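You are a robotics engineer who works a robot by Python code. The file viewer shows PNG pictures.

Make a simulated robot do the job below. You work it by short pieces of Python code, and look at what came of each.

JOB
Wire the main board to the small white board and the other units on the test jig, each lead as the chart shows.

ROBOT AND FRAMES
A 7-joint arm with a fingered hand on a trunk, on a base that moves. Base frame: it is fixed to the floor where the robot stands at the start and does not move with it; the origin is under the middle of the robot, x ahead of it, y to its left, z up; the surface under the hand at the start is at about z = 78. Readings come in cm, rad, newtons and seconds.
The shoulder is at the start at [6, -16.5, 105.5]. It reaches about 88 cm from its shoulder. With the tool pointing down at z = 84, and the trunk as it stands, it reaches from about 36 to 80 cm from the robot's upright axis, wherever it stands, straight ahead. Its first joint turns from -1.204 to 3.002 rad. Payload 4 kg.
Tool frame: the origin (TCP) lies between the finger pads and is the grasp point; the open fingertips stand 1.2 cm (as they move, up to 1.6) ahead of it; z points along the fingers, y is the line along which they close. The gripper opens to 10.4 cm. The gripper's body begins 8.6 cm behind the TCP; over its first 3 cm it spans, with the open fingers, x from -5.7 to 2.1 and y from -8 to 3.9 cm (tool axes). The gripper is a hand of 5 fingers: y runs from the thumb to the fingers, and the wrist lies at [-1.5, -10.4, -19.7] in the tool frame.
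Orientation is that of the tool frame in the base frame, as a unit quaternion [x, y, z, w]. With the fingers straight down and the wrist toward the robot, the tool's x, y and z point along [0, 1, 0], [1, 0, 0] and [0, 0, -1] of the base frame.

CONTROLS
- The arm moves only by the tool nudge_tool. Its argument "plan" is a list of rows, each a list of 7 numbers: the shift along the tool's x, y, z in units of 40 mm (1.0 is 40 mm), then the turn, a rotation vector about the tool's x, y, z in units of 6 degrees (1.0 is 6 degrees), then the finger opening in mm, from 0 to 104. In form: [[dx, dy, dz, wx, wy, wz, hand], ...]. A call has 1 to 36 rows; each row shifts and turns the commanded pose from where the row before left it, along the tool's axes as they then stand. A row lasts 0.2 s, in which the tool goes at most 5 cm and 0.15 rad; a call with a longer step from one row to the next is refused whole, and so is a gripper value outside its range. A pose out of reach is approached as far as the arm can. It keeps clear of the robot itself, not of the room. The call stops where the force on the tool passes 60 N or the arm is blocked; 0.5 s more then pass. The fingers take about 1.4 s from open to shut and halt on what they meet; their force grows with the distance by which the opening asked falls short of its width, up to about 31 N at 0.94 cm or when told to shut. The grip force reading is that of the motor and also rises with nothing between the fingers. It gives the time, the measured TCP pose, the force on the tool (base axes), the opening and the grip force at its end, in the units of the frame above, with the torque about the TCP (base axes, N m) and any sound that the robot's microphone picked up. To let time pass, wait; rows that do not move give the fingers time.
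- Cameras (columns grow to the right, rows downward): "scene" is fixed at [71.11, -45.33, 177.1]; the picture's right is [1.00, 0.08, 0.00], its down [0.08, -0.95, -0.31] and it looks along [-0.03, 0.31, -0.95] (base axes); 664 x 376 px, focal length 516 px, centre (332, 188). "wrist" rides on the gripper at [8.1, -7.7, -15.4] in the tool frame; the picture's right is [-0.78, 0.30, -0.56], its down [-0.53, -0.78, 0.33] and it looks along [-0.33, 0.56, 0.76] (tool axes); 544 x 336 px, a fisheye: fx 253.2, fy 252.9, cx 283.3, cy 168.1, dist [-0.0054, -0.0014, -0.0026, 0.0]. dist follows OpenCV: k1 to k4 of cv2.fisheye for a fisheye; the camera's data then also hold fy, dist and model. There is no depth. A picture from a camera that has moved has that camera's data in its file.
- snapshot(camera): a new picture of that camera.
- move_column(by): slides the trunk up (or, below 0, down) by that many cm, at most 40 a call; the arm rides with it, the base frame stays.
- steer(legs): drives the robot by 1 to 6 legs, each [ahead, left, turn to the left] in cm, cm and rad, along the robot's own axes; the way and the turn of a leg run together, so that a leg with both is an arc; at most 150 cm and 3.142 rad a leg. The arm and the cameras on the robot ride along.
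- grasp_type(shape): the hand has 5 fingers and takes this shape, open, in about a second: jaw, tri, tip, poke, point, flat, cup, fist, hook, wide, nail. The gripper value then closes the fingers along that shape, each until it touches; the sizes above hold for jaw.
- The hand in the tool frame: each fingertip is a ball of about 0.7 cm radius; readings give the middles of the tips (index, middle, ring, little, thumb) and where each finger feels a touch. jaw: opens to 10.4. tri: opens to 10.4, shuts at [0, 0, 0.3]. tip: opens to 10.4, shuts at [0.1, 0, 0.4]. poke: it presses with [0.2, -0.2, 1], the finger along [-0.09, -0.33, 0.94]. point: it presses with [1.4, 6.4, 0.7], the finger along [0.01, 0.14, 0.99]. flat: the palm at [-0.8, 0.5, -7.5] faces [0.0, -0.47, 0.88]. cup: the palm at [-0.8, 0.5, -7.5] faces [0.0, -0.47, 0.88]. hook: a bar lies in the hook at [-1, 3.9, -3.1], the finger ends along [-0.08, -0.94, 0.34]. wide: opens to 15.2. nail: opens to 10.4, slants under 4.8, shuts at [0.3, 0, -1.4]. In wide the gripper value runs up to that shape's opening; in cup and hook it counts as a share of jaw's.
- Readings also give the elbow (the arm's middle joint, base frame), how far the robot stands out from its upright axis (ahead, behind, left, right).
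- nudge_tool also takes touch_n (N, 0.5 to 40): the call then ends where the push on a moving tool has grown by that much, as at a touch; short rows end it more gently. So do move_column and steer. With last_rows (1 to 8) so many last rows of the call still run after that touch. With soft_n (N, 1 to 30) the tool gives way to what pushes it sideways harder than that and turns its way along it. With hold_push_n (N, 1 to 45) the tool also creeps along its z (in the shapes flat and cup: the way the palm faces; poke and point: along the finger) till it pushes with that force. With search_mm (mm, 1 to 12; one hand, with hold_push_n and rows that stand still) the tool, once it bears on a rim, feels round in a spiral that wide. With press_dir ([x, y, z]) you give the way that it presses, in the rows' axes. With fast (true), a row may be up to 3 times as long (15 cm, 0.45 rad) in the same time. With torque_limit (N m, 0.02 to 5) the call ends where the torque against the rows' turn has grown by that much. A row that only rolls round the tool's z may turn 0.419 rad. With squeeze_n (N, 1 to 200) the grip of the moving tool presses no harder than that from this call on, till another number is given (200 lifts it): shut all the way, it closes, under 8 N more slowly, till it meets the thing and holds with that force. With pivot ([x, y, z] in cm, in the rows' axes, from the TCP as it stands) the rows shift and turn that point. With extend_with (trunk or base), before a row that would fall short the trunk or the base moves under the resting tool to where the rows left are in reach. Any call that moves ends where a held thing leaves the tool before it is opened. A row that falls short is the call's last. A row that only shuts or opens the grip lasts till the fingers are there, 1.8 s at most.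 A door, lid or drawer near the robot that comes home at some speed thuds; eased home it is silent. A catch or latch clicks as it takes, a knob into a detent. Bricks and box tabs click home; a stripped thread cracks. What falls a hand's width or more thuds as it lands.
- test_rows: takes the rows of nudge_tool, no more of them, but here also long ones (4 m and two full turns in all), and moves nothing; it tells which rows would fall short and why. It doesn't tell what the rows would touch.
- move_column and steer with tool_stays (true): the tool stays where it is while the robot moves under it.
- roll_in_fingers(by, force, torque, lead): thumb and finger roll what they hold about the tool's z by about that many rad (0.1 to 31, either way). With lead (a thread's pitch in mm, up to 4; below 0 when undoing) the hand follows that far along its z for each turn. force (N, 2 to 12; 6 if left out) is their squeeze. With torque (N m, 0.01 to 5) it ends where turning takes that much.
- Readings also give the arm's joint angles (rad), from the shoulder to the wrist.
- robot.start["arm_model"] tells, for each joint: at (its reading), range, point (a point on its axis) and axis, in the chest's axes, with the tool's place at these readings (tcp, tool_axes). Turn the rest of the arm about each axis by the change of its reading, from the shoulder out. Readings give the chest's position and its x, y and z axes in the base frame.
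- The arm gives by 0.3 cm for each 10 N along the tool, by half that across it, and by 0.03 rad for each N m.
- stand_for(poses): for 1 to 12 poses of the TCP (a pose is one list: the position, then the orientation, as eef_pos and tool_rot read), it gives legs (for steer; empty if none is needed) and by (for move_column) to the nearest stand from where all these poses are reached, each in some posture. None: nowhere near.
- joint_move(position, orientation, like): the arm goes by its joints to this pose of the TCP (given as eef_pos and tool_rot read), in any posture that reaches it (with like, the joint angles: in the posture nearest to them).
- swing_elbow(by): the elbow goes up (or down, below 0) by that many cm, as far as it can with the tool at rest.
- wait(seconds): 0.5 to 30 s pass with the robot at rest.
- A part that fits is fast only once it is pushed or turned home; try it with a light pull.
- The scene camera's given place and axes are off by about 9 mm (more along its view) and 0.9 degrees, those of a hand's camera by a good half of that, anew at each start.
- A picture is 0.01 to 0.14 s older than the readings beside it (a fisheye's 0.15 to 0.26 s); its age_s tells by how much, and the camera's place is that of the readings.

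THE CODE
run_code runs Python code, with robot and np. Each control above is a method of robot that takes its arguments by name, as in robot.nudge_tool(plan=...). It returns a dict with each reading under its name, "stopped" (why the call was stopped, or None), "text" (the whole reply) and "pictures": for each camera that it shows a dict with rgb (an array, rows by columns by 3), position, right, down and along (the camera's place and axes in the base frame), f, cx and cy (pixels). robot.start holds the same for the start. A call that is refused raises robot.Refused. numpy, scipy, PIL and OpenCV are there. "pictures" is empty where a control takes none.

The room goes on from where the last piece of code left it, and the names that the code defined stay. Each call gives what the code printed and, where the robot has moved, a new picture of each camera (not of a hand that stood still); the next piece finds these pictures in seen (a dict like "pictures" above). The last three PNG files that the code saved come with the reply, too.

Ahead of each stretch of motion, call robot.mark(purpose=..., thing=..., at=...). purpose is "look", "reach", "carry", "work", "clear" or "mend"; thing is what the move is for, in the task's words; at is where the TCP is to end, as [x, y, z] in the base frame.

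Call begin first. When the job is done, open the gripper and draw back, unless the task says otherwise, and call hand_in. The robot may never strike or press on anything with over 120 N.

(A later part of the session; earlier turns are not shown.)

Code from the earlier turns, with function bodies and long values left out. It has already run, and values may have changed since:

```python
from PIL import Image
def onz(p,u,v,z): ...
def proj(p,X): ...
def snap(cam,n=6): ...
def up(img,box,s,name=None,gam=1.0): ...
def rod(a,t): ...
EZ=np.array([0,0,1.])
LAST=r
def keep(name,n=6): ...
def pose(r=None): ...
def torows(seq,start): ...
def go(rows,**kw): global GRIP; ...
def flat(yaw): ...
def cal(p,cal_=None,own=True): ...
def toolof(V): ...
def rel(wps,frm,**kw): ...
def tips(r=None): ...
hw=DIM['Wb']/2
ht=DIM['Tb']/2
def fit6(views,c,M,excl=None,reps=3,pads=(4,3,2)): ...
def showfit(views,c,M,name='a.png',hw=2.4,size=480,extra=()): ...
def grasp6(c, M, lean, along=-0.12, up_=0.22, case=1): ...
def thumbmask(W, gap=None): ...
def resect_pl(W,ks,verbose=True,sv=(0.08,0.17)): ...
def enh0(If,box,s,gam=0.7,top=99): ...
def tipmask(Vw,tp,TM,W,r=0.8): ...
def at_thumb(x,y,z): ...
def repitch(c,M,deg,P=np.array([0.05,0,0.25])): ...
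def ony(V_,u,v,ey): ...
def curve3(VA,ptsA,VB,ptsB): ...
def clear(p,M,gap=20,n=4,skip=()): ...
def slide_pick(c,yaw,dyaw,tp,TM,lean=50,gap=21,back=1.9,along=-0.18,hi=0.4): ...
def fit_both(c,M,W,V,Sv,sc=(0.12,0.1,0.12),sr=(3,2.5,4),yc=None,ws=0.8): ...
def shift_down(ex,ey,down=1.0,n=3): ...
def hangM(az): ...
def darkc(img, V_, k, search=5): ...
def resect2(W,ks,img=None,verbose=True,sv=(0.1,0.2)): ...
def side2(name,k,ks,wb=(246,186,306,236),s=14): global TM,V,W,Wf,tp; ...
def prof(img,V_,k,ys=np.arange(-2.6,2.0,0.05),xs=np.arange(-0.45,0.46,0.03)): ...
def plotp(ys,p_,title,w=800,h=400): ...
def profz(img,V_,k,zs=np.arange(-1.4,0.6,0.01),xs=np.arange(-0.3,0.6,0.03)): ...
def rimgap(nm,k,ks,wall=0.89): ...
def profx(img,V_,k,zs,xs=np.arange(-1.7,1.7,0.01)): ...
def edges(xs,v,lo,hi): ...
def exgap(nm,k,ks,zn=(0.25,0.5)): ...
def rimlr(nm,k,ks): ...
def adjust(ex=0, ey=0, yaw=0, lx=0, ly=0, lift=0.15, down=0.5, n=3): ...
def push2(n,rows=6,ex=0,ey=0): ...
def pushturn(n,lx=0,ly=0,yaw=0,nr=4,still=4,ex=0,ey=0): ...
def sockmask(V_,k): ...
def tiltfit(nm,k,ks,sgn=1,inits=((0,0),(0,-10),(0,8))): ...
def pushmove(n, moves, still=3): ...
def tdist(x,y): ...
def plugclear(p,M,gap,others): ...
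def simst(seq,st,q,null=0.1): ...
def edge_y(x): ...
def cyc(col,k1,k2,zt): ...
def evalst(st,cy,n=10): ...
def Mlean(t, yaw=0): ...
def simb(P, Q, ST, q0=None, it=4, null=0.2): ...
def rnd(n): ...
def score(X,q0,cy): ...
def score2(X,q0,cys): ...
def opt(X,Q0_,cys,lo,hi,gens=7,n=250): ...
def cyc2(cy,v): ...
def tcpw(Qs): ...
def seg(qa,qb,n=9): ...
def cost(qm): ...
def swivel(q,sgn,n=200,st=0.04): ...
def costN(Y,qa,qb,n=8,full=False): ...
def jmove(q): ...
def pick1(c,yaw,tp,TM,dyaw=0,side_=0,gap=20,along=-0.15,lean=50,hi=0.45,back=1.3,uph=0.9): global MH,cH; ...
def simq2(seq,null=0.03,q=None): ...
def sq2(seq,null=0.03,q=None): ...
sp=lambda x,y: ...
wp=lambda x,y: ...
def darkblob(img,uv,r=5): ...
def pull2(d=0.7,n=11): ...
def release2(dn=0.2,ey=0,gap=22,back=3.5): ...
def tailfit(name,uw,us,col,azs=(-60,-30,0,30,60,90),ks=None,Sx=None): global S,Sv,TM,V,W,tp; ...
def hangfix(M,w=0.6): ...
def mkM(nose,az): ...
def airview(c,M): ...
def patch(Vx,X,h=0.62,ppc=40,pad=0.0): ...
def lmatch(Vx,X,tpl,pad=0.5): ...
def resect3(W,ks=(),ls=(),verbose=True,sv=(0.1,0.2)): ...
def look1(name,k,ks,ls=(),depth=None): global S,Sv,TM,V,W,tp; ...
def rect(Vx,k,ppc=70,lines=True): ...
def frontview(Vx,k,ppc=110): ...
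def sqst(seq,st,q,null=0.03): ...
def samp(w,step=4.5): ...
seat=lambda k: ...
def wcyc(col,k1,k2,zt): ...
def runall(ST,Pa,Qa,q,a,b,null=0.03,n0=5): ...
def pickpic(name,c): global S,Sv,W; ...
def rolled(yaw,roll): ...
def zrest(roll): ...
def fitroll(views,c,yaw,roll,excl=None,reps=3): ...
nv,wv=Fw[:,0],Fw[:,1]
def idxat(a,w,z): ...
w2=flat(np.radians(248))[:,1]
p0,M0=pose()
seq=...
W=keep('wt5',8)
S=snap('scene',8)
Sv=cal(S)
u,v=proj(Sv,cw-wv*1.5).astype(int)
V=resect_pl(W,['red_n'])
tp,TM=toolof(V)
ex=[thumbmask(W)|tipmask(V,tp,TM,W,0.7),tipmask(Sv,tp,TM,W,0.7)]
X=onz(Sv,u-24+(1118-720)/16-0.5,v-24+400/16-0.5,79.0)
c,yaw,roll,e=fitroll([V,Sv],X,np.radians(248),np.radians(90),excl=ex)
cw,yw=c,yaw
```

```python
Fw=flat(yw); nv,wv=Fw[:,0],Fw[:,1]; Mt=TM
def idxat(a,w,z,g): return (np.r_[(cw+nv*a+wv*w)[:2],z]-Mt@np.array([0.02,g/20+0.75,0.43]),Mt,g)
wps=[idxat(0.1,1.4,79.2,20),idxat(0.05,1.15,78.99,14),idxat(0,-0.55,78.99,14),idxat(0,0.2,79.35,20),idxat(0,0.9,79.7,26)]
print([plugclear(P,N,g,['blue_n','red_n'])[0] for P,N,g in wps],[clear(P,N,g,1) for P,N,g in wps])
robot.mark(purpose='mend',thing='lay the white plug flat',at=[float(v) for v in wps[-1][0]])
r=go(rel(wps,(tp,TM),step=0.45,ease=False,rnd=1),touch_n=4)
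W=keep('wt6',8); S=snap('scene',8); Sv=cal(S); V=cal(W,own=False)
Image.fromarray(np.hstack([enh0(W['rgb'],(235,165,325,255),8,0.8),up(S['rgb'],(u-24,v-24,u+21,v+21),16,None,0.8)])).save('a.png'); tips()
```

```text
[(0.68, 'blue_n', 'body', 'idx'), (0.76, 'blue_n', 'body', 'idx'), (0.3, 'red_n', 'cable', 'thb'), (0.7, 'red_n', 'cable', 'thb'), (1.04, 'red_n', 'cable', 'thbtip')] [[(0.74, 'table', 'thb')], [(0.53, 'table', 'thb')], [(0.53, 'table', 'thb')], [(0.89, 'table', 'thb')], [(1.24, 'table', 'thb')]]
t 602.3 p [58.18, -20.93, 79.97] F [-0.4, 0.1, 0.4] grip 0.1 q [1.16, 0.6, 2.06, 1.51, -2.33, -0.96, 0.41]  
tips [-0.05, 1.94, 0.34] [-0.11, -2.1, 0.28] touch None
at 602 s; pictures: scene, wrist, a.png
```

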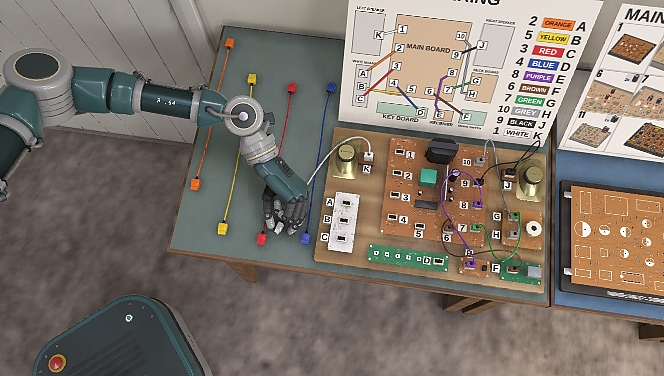

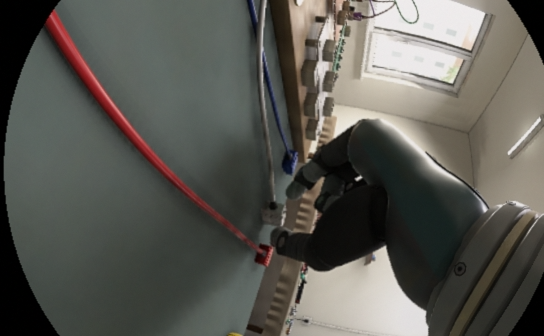

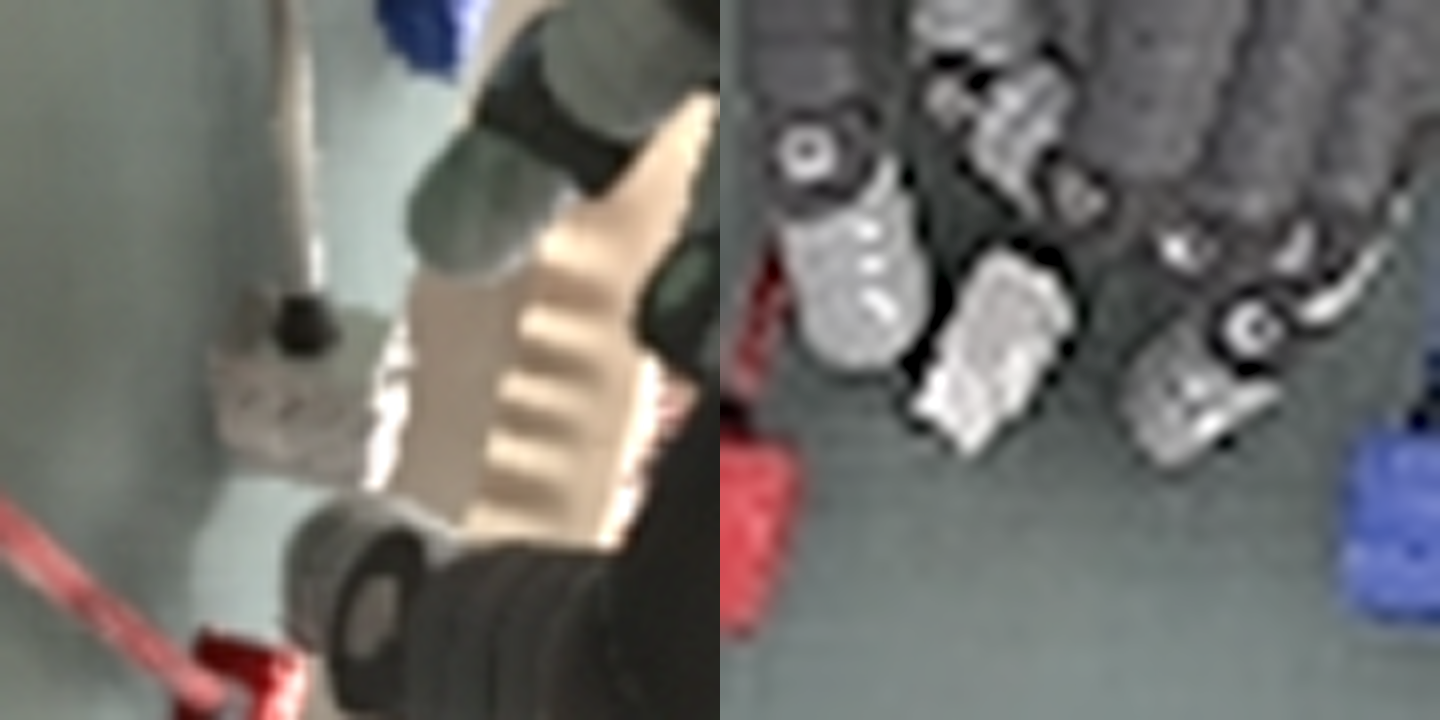

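```python
V=resect_pl(W,['red_n'],verbose=False); tp,TM=toolof(V)
ex=[thumbmask(W)|tipmask(V,tp,TM,W,0.7),tipmask(Sv,tp,TM,W,0.7)]
X=onz(Sv,u-24+(1005-720)/16-0.5,v-24+335/16-0.5,79.0)
c,yaw,roll,e=fitroll([V,Sv],X,np.radians(245),np.radians(90),excl=ex); print(c,np.degrees([yaw,roll]),e); cw,yw=c,yaw
Fw=flat(yw); nv,wv=Fw[:,0],Fw[:,1]; th=np.array(LAST['fingertips'][4]); print(Fw.T@(tp+TM@th-cw))
Mt=rod(EZ,np.radians(-5))@TM
def thbat(a,w,z,g): return (np.r_[(cw+nv*a+wv*w)[:2],z]-Mt@th,Mt,g)
wps=[thbat(0.15,-1.2,79.72,26),thbat(0.1,-0.6,79.72,26),thbat(0.1,-0.1,79.72,26)]
print([plugclear(P,N,g,['blue_n','red_n'])[0] for P,N,g in wps],[clear(P,N,g,1) for P,N,g in wps])
r=go(rel(wps,(tp,TM),step=0.4,ease=False,rnd=1),touch_n=4)
W=keep('wt7',8); S=snap('scene',8); Sv=cal(S); V=cal(W,own=False)
Image.fromarray(np.hstack([enh0(W['rgb'],(235,165,325,255),8,0.8),up(S['rgb'],(u-24,v-24,u+21,v+21),16,None,0.8)])).save('a.png'); tips()
```

```text
[ 57.63 -20.62  78.98] [250.    91.21] 17.308181527951596
[ 0.7  -1.49  0.87]
[(0.99, 'blue_n', 'body', 'idx'), (0.5, 'blue_n', 'body', 'idxtip'), (0.16, 'blue_n', 'body', 'idxtip')] [[(1.06, 'table', 'thb')], [(1.06, 'table', 'thb')], [(1.06, 'table', 'thb')]]
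t 604.8 p [59.65, -21.01, 79.83] F [0.4, 0.4, 0.6] grip 0.2 q [1.11, 0.69, 2.07, 1.39, -2.34, -1.07, 0.46]  
tips [-0.05, 1.94, 0.34] [-0.11, -2.1, 0.28] touch None
at 605 s; pictures: scene, wrist, a.png
```

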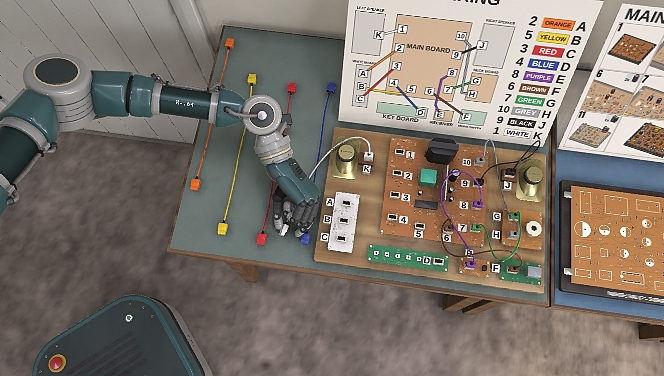

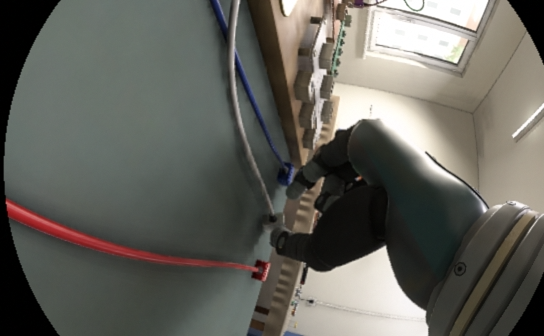

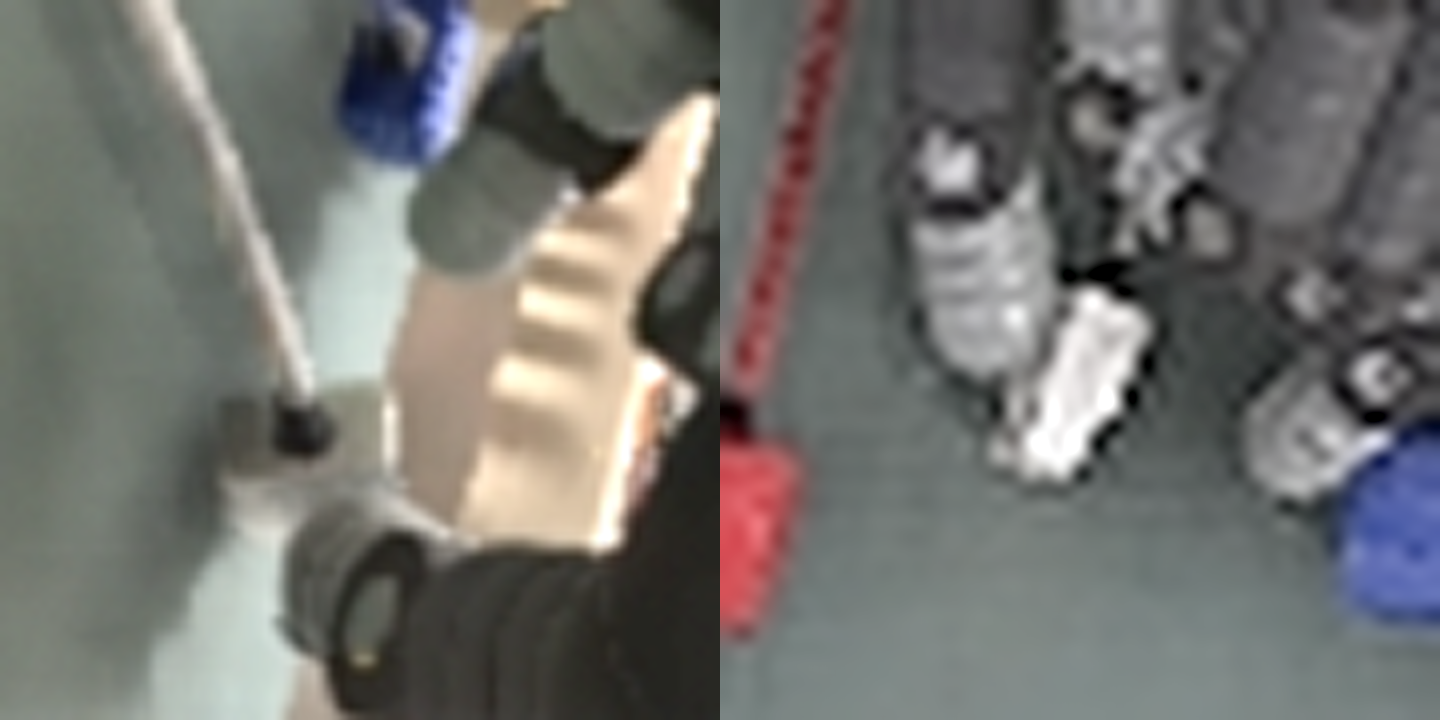

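```python
V=resect_pl(W,['red_n'],verbose=False); tp,TM=toolof(V)
ex=[thumbmask(W)|tipmask(V,tp,TM,W,0.7),tipmask(Sv,tp,TM,W,0.7)]
X=onz(Sv,u-24+(1075-720)/16-0.5,v-24+355/16-0.5,79.0)
for r0 in(50,70,85):
    c,yaw,roll,e=fitroll([V,Sv],X,np.radians(250),np.radians(r0),excl=ex); print(c,np.degrees([yaw,roll]),e)
c6,M6,e=fit6([V,Sv],c,rolled(yaw,np.radians(70)),excl=ex); print(c6,np.round(M6.T,2),e)
showfit([V,Sv],c6,M6,size=640); print('thb',M6.T@(tp+TM@th-c6),tp+TM@th)
```

```text
[ 58.51 -20.99  79.06] [250.46  58.84] 17.758357962873554
[ 58.54 -21.01  79.06] [252.48  61.9 ] 17.575970350539787
[ 58.68 -21.05  79.02] [253.88  80.51] 17.054469198140815
[ 58.41 -20.76  78.64] [[-0.38 -0.86 -0.34]
 [ 0.53 -0.5   0.68]
 [-0.76  0.08  0.64]] 11.800677903997146
thb [-0.12  0.24  1.41] [ 57.5  -20.66  79.76]
at 605 s; pictures: a.png
```

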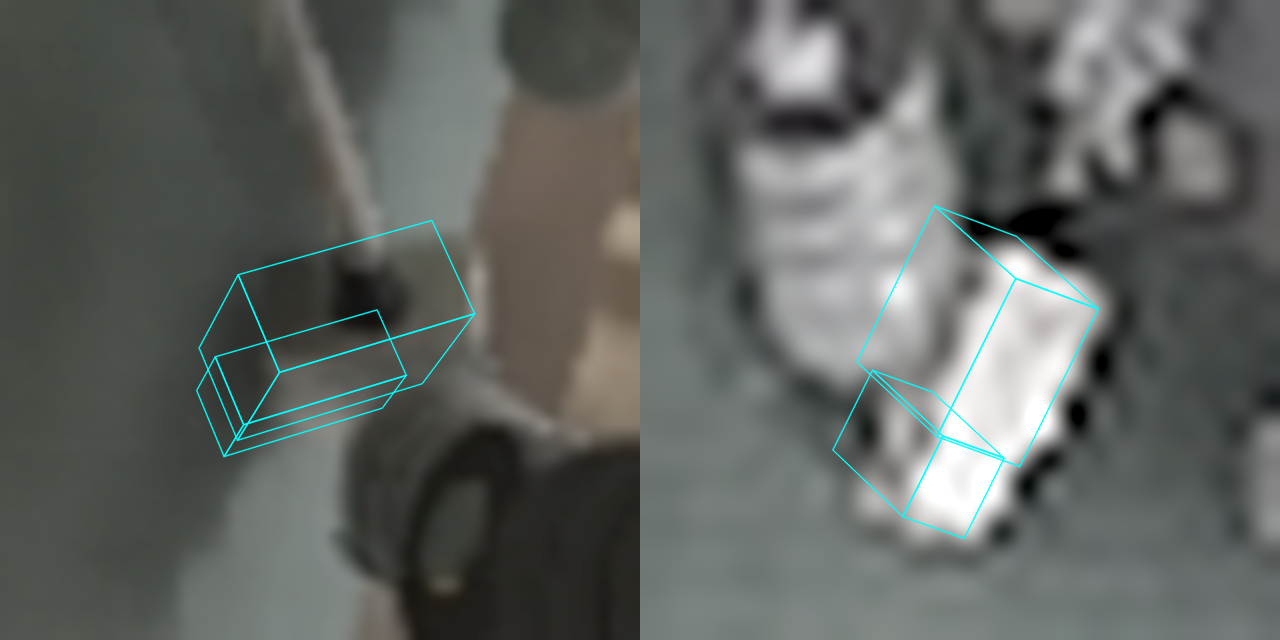

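```python
Fw=flat(np.radians(252)); nv,wv=Fw[:,0],Fw[:,1]; Mt=TM; T0=tp+TM@th
def thbrel(a,w,z,g): return (T0+nv*a+wv*w+EZ*z-Mt@np.array([th[0],-(g/20+0.8),th[2]]),Mt,g)
seq=[thbrel(0,w,z,g) for w,z,g in((0.2,0,23),(0.4,-0.02,20),(0.6,-0.05,17),(0.8,-0.08,14),(1.0,-0.1,11),(1.2,-0.12,9),(1.4,-0.14,7),(1.5,-0.15,7))]
print([plugclear(P,N,g,['blue_n','red_n'])[0][0] for P,N,g in seq])
r=go(torows(seq,(tp,TM)),touch_n=4.5)
def lookw(name):
    global W,S,Sv,V,tp,TM,ex
    W=keep(name,8); S=snap('scene',8); Sv=cal(S); V=resect_pl(W,['red_n'],verbose=False); tp,TM=toolof(V); ex=[thumbmask(W)|tipmask(V,tp,TM,W,0.7),tipmask(Sv,tp,TM,W,0.7)]
    Image.fromarray(np.hstack([enh0(W['rgb'],(235,165,325,255),8,0.8),up(S['rgb'],(u-24,v-24,u+21,v+21),16,None,0.8)])).save('b.png'); tips(); print('idx',tp+TM@np.array(LAST['fingertips'][0]),'thb',tp+TM@np.array(LAST['fingertips'][4]))
lookw('wt8')
```

```text
[0.25, 0.29, 0.32, 0.37, 0.42, 0.4, 0.38, 0.31]
t 607.3 p [60.06, -21.08, 79.84] F [-0.8, 0.7, 1.9] grip 7.8 q [1.1, 0.7, 2.08, 1.38, -2.33, -1.07, 0.46]  
tips [0.07, 0.74, 0.39] [-0.08, -1.04, 0.17] touch [[0.29, 0.13, 0.51], None, None, None, [0.22, -1.03, 0.88]]
idx [ 60.74 -21.53  79.49] thb [ 59.06 -20.94  79.75]
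at 607 s; pictures: scene, wrist, b.png
```

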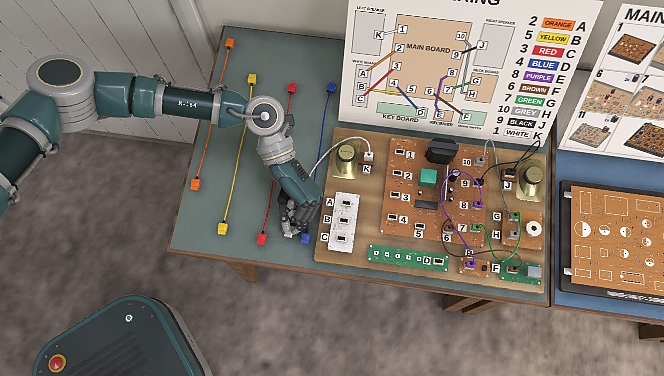

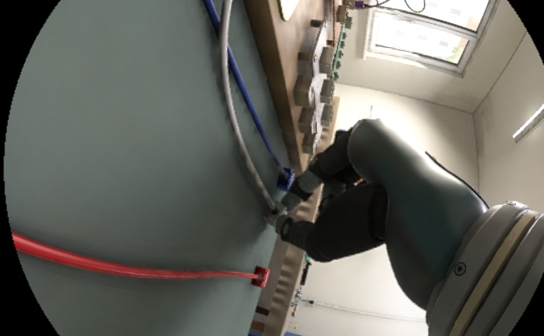

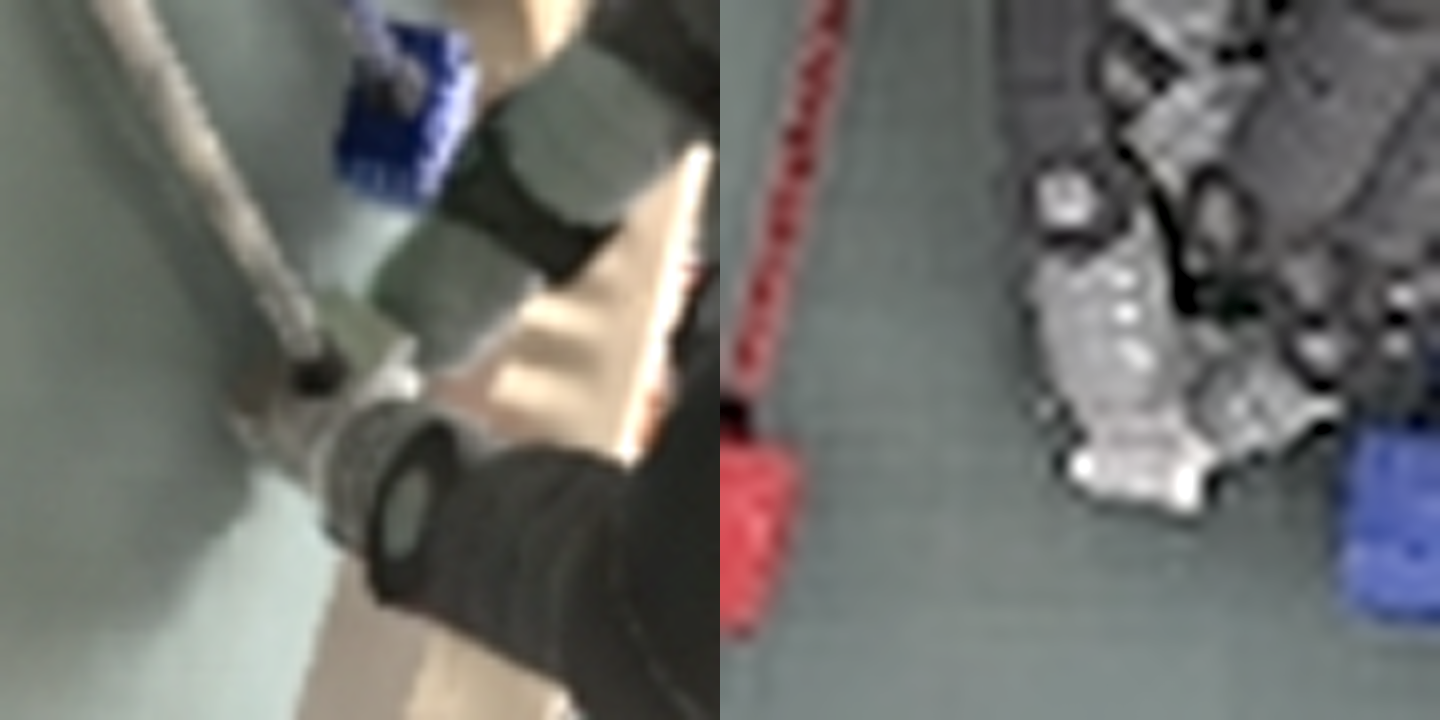

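```python
X=onz(Sv,u-24+(1150-720)/16-0.5,v-24+400/16-0.5,78.9); res=[]
for r0 in(15,30,45):
    c,yaw,roll,e=fitroll([V,Sv],X,np.radians(258),np.radians(r0),excl=ex); print(c,np.degrees([yaw,roll]),e); res.append((e,c,yaw,roll))
e,c,yaw,roll=min(res,key=lambda t:t[0]); c6,M6=c,rolled(yaw,roll)
showfit([V,Sv],c6,M6,size=640)
for nm,q in(('idx',LAST['fingertips'][0]),('thb',LAST['fingertips'][4]),('tI',LAST['touch'][0]),('tT',LAST['touch'][4])): P_=tp+TM@np.array(q); print(nm,P_,M6.T@(P_-c6))
print(LAST['finger_gap'],LAST['grip_force'])
```

```text
[ 59.64 -21.28  78.83] [258.95  20.56] 14.910057136848328
[ 59.65 -21.3   78.82] [259.21  20.36] 14.883399850137494
[ 59.63 -21.29  78.82] [259.19  20.02] 14.867293425917119
idx [ 60.74 -21.53  79.49] [0.03 1.29 0.24]
thb [ 59.06 -20.94  79.75] [-0.24 -0.27  1.09]
tI [ 60.17 -21.31  79.24] [-0.08  0.65  0.22]
tT [ 58.96 -21.28  79.06] [ 0.12 -0.53  0.45]
0.87 7.8
at 607 s; pictures: a.png
```

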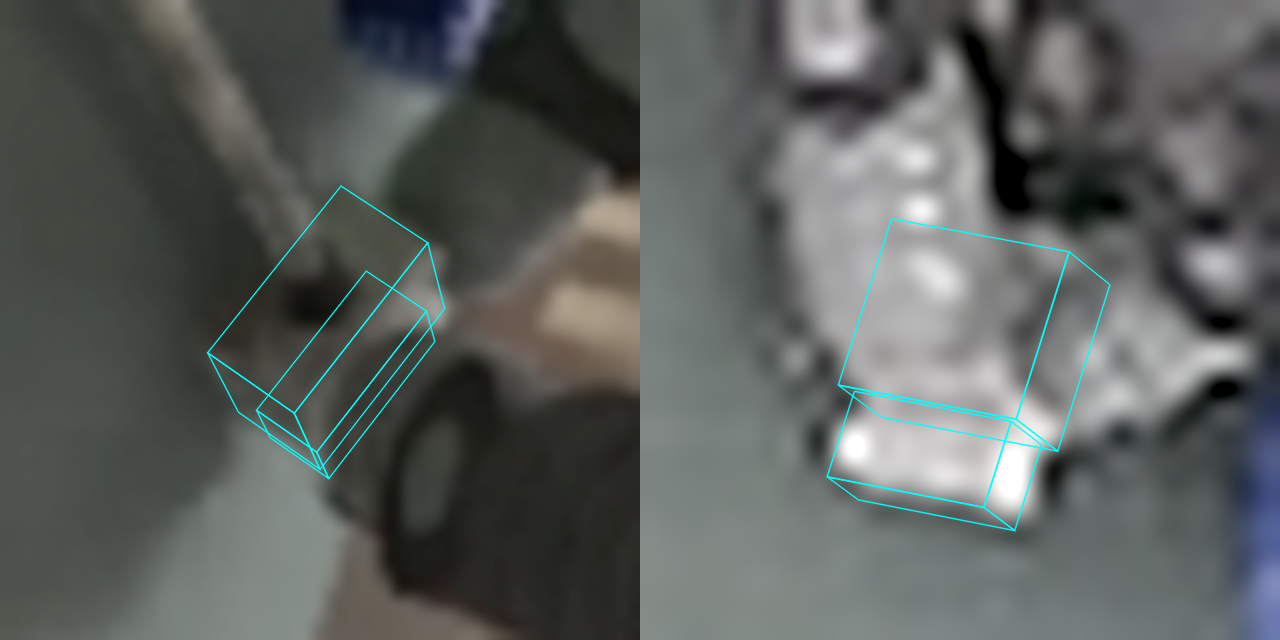

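```python
Fw=flat(yaw); nv,wv=Fw[:,0],Fw[:,1]; Q=c6-M6[:,1]*hw-M6[:,2]*ht; Q[2]=78.17; print(Q)
def hp(ref,w,h,rho,lean,g,hy=257,a=-0.15):
    Mh_=grasp6(Q,rolled(np.radians(hy),np.radians(rho)),lean,0,0,1)[1]
    tip=np.array([-0.03,-(0.8+g/20),0.3]) if ref=='T' else np.array([0.0,0.7+g/20,0.42])
    return (Q+nv*a+wv*w+EZ*h-Mh_@tip,Mh_,g)
seqA=[hp('T',0.05,1.57,0,50,12,254),hp('T',0.2,1.53,2,50,12,255),hp('T',0.35,1.49,5,49,12,256),hp('T',0.4,1.47,9,48,9),hp('T',0.4,1.47,13,47,5),hp('T',0.4,1.47,14,46,1),hp('T',0.35,1.55,14,45,1),
      hp('I',1.6,1.85,14,45,1),hp('I',1.45,1.72,14,45,1),hp('I',1.45,1.62,14,45,6),hp('I',1.45,1.58,15,45,10),hp('I',1.45,1.58,19,45,10)]
for P,N,g in seqA: print(np.round([(P+N@np.array(t)-Q)@d for t in([-0.03,-(0.8+g/20),0.3],[0,0.7+g/20,0.42]) for d in(wv,EZ)],2),plugclear(P,N,g,['blue_n','red_n'])[0],clear(P,N,g,2))
_=sq2(seqA)
```

```text
[ 59.03 -21.17  78.17]
[0.05 1.57 2.73 1.47] (0.04, 'blue_n', 'body', 'idxtip') [(1.14, 'jig', 'idx'), (1.16, 'table', 'thb')]
[0.2  1.53 2.89 1.52] (0.01, 'blue_n', 'body', 'idxtip') [(1.1, 'table', 'thb'), (1.19, 'jig', 'idx')]
[0.35 1.49 3.04 1.62] (0.08, 'blue_n', 'body', 'idxtip') [(1.04, 'table', 'thb'), (1.3, 'jig', 'idx')]
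[0.4  1.47 2.78 1.74] (0.26, 'blue_n', 'body', 'idxtip') [(0.99, 'table', 'thb'), (1.67, 'jig', 'idx')]
[0.4  1.47 2.37 1.82] (0.52, 'blue_n', 'body', 'idxtip') [(0.95, 'table', 'thb'), (2.08, 'jig', 'idx')]
[0.4  1.47 1.97 1.76] (0.75, 'blue_n', 'body', 'idxtip') [(0.95, 'table', 'thb'), (2.32, 'jig', 'idx')]
[0.35 1.55 1.92 1.83] (0.84, 'blue_n', 'body', 'idxtip') [(1.05, 'table', 'thb'), (2.44, 'jig', 'idx')]
[0.03 1.57 1.6  1.85] (1.1, 'blue_n', 'body', 'idxtip') [(1.06, 'table', 'thb'), (2.66, 'jig', 'idx')]
[-0.12  1.44  1.45  1.72] (1.17, 'blue_n', 'body', 'idxtip') [(0.93, 'table', 'thb'), (2.67, 'jig', 'idx')]
[-0.61  1.21  1.45  1.62] (1.12, 'blue_n', 'body', 'idxtip') [(0.72, 'table', 'thb'), (2.66, 'jig', 'idx')]
[-0.99  1.04  1.45  1.58] (1.11, 'blue_n', 'body', 'idxtip') [(0.54, 'table', 'thb'), (2.72, 'jig', 'idx')]
[-0.94  0.87  1.45  1.58] (1.1, 'blue_n', 'body', 'idxtip') [(0.32, 'table', 'thb'), (2.87, 'jig', 'idx')]
n 12 min 0.50 at 0 [ 1.08  0.69  2.07  1.38 -2.31 -1.06  0.44] end 0.65 [ 0.83  0.4   1.92  1.52 -2.1  -1.08  0.64] err 0.00 min|q6| 1.01 elbow z 93
at 607 s; pictures: none, as the robot has not moved
```

```python
seqA[:3]=[hp('T',0.05,1.57,2,50,10.5,254),hp('T',0.2,1.53,5,50,10.5,255),hp('T',0.35,1.49,8,49,10.5,256)]; seqA[3]=hp('T',0.4,1.47,11,48,7)
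seqA[4]=hp('T',0.4,1.47,14,47,3.5); seqA[5]=hp('T',0.4,1.47,15,46,0.5)
r=go(torows(seqA[:6],(tp,TM)),touch_n=6,squeeze_n=2)
lookw('wt9'); print(LAST['finger_gap'])
for nm,q in(('idx',LAST['fingertips'][0]),('thb',LAST['fingertips'][4])): P_=tp+TM@np.array(q)-Q; print(nm,np.round([P_@nv,P_@wv,P_[2]],2))
c,yaw_,roll,e=fitroll([V,Sv],c6,yaw,np.radians(10),excl=ex); print(c,np.degrees([yaw_,roll]),e); showfit([V,Sv],c,rolled(yaw_,roll),size=640)
```

```text
t 609.0 p [60.16, -20.98, 80.01] F [1.0, -0.1, 2.9] grip 1.9 q [1.02, 0.52, 2.04, 1.51, -2.31, -0.93, 0.66]  
tips [0.14, 0.82, 0.35] [-0.22, -0.86, 0.09] touch [None, None, None, None, [0.17, -1.09, 1.12]]
idx [ 61.09 -21.32  79.9 ] thb [ 59.38 -20.99  79.9 ]
0.83
idx [-0.24  2.05  1.73]
thb [-0.24  0.31  1.73]
[ 59.88 -21.38  78.58] [264.93   0.65] 15.104290772656732
at 610 s; pictures: scene, wrist, b.png, a.png
```

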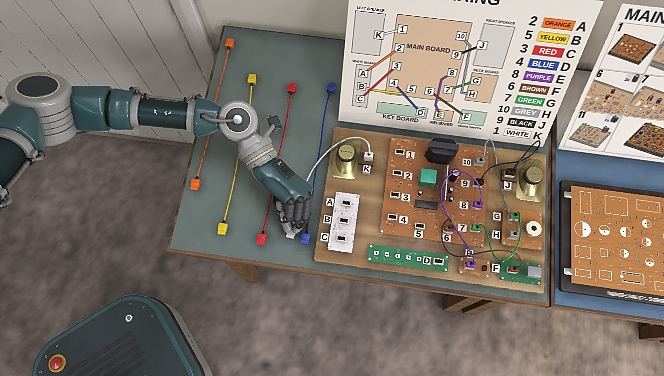

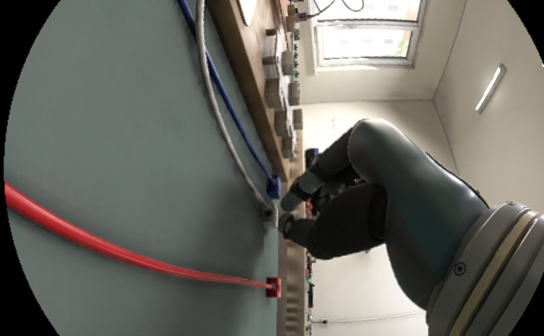

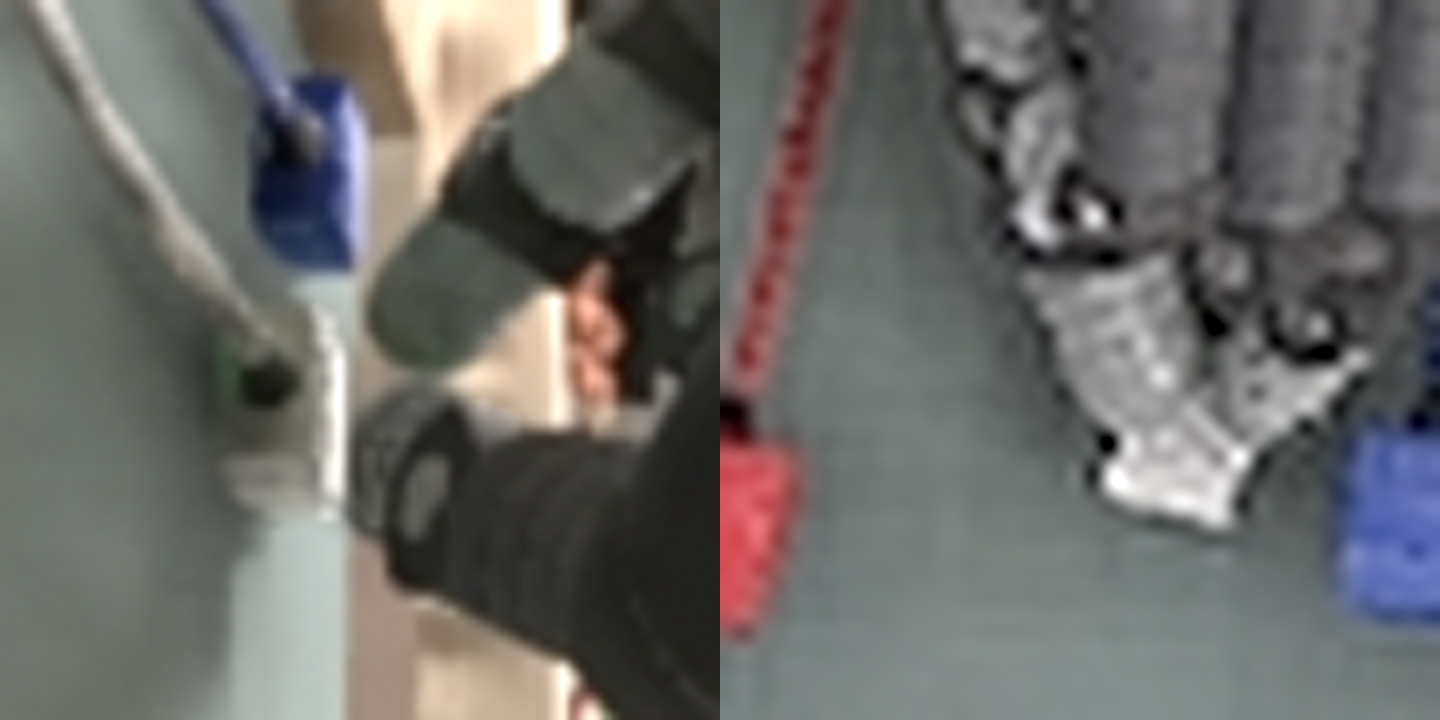

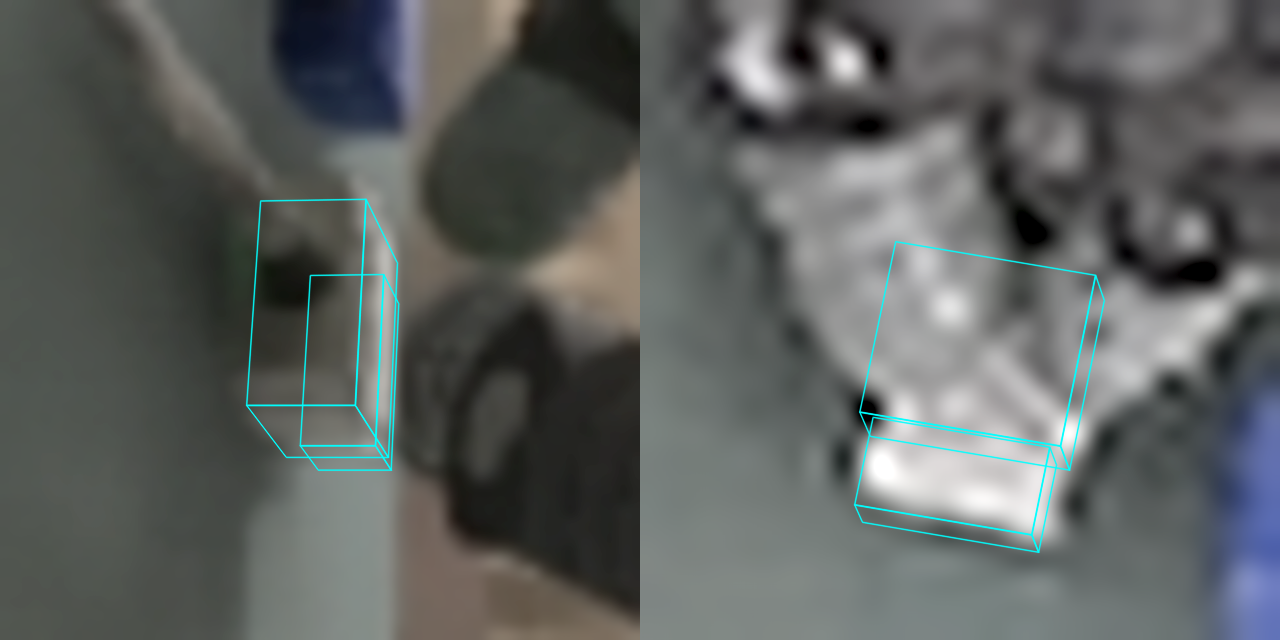

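```python
yaw=np.radians(264); Fw=flat(yaw); nv,wv=Fw[:,0],Fw[:,1]; c6=np.array([59.86,-21.36,78.57]); Q=c6-wv*hw; Q[2]=78.17
seqB=[hp('I',1.9,1.66,10,46,0.5,258),hp('I',1.85,1.6,5,46,0.5,258),hp('I',1.65,1.58,3,46,0.5,259),hp('I',1.42,1.56,3,46,0.5,260)]
for P,N,g in [(tp,TM,0.5)]+seqB: print(np.round([(P+N@np.array(t)-Q)@d for t in([-0.03,-(0.8+g/20),0.3],[0,0.7+g/20,0.42]) for d in(nv,wv,EZ)],2))
r=go(torows(seqB,(tp,TM)),touch_n=6,squeeze_n=2)
def lookq(name,r0=10):
    lookw(name)
    c,yaw_,roll,e=fitroll([V,Sv],c6,yaw,np.radians(r0),excl=ex); print(c,np.degrees([yaw_,roll]),e); showfit([V,Sv],c,rolled(yaw_,roll),size=640)
    Mq=rolled(yaw_,roll); Qn=c-Mq[:,1]*hw-Mq[:,2]*ht
    for nm,q in(('idx',LAST['fingertips'][0]),('thb',LAST['fingertips'][4])): P_=flat(yaw_).T@(tp+TM@np.array(q)-Qn); print(nm,np.round(P_,2))
    return c,yaw_,roll,Qn
fit=lookq('wt10')
```

```text
[-0.28  0.39  1.46 -0.03  1.89  1.76]
[-0.38  0.37  1.49 -0.15  1.9   1.66]
[-0.38  0.31  1.57 -0.15  1.85  1.6 ]
[-0.35  0.11  1.6  -0.15  1.65  1.58]
[-0.32 -0.13  1.58 -0.15  1.42  1.56]
t 610.9 p [59.74, -20.93, 79.84] F [0.0, 0.1, -0.5] grip 1.7 q [1.16, 0.6, 2.06, 1.55, -2.27, -0.86, 0.41]  
tips [0.13, 0.67, 0.4] [0.01, -0.67, 0.16] touch [[0.36, 0.46, 0.75], None, None, None, None]
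idx [ 60.5  -21.23  79.52] thb [ 59.18 -20.91  79.69]
[ 59.86 -21.37  78.57] [260.42   0.11] 12.10755576067148
idx [-0.25  1.4   1.35]
thb [-0.34  0.05  1.52]
at 611 s; pictures: scene, wrist, b.png, a.png
```

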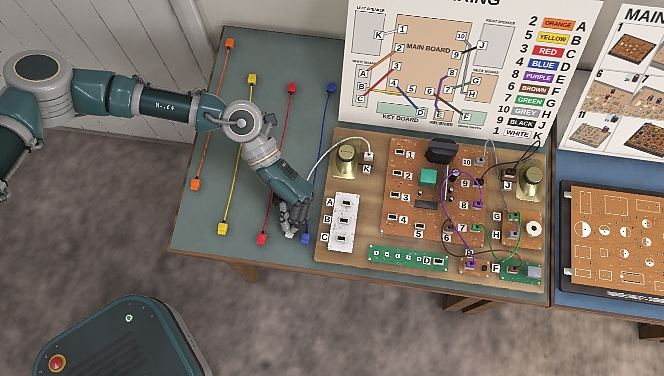

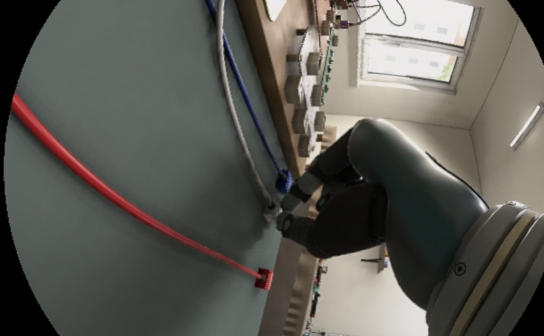

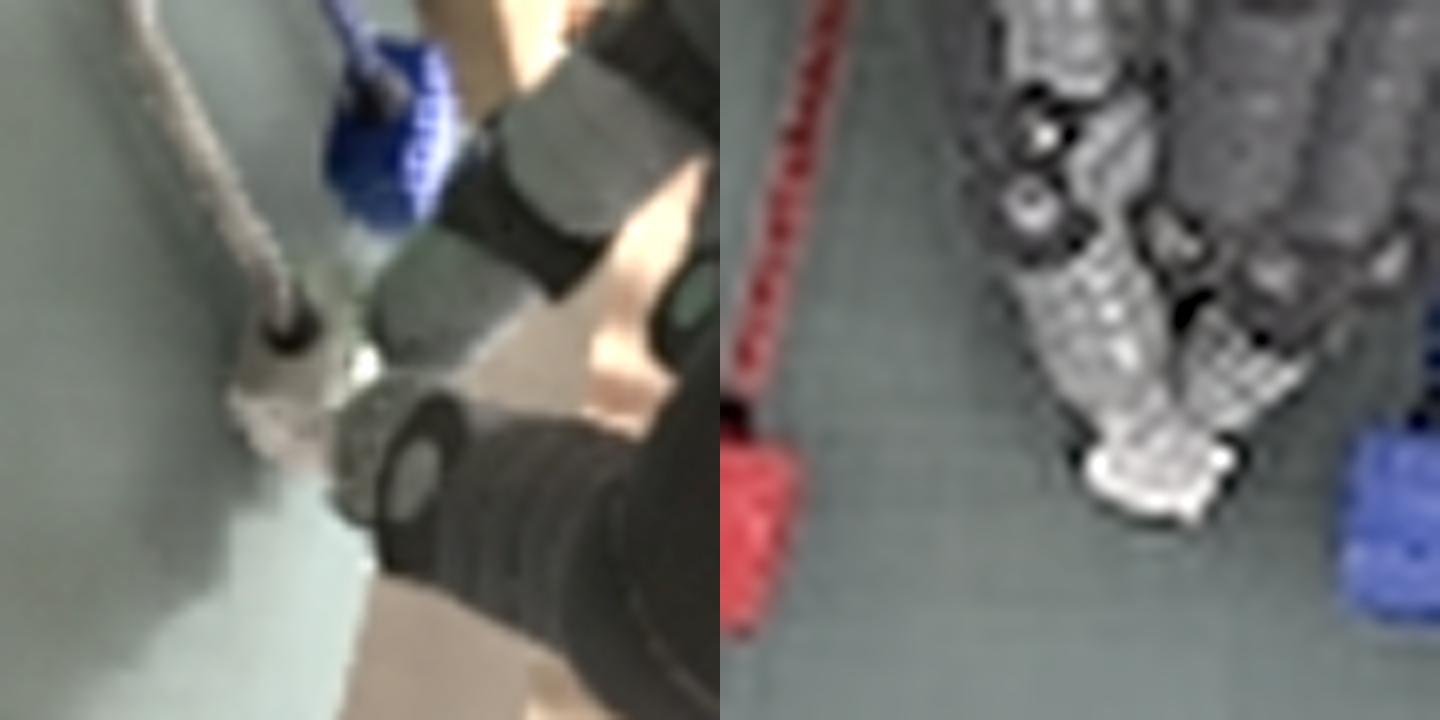

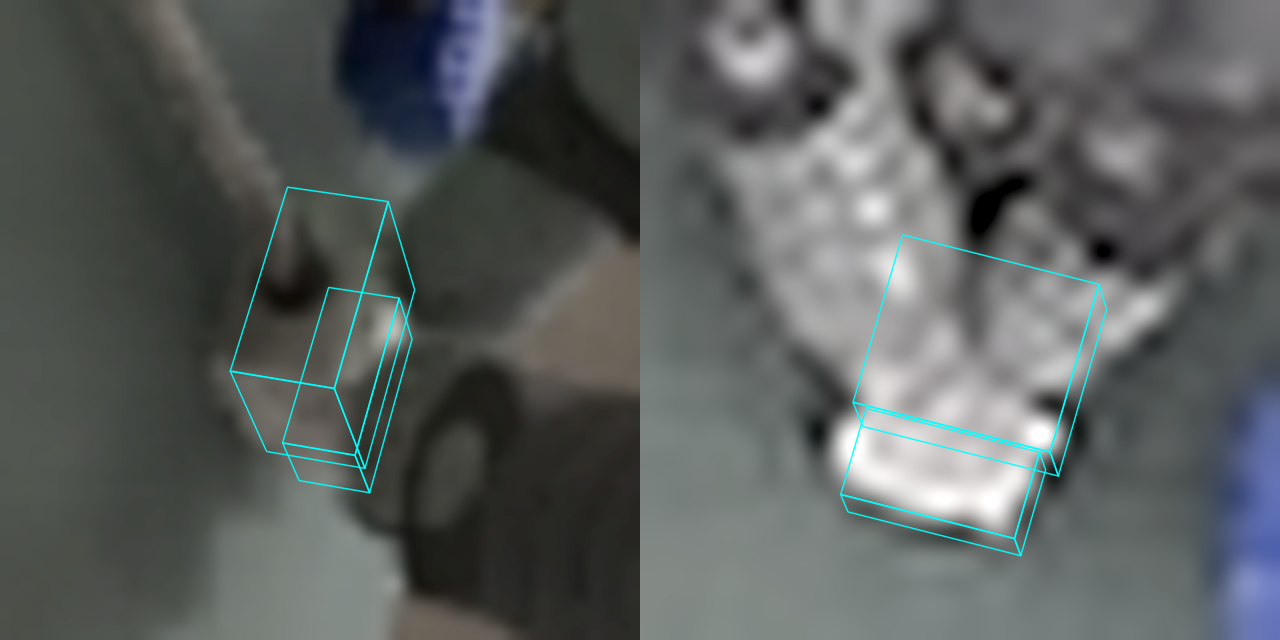

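```python
c6,yaw,_,Q=fit; Q[2]=78.17; Fw=flat(yaw); nv,wv=Fw[:,0],Fw[:,1]
seqC=[hp('I',1.42,1.47,3,46,5,260),hp('I',1.42,1.47,6,46,9,260),hp('I',1.42,1.47,11,46,9,260),hp('I',1.45,1.47,15,46,9,260),hp('T',-0.85,0.92,15,46,9,260),hp('T',-0.82,0.92,13,46,12,260),hp('T',-0.8,0.9,10,46,15.5,260),hp('T',-0.78,0.88,7,46,15.5,260)]
for P,N,g in [(tp,TM,0.5)]+seqC: print(np.round([(P+N@np.array(t)-Q)@d for t in([-0.03,-(0.8+g/20),0.3],[0,0.7+g/20,0.42]) for d in(nv,wv,EZ)],2),plugclear(P,N,g,['blue_n'])[0][0])
r=go(torows(seqC,(tp,TM)),touch_n=5,squeeze_n=2)
fit=lookq('wt11')
```

```text
[-0.21 -0.1   1.44 -0.14  1.45  1.43] 0.94
[-0.23 -0.58  1.47 -0.15  1.42  1.47] 1.0
[-0.23 -0.98  1.32 -0.15  1.42  1.47] 1.03
[-0.23 -0.96  1.12 -0.15  1.42  1.47] 1.05
[-0.23 -0.89  0.95 -0.15  1.45  1.47] 1.02
[-0.15 -0.85  0.92 -0.07  1.49  1.44] 0.96
[-0.15 -0.82  0.92 -0.07  1.83  1.43] 0.65
[-0.15 -0.8   0.9  -0.06  2.22  1.33] 0.26
[-0.15 -0.78  0.88 -0.06  2.26  1.15] 0.16
t 613.0 p [59.89, -20.99, 79.47] F [0.6, 0.1, -0.6] grip 0.1 q [1.11, 0.57, 2.06, 1.54, -2.27, -0.87, 0.48]  
tips [0.11, 1.44, 0.39] [-0.02, -1.62, 0.24] touch None
idx [ 61.35 -21.46  79.33] thb [ 58.34 -20.89  79.17]
[ 59.94 -21.13  78.6 ] [261.09   2.06] 14.313480913021612
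idx [0.11 2.23 1.16]
thb [ 0.01 -0.83  1.  ]
at 613 s; pictures: scene, wrist, b.png, a.png
```

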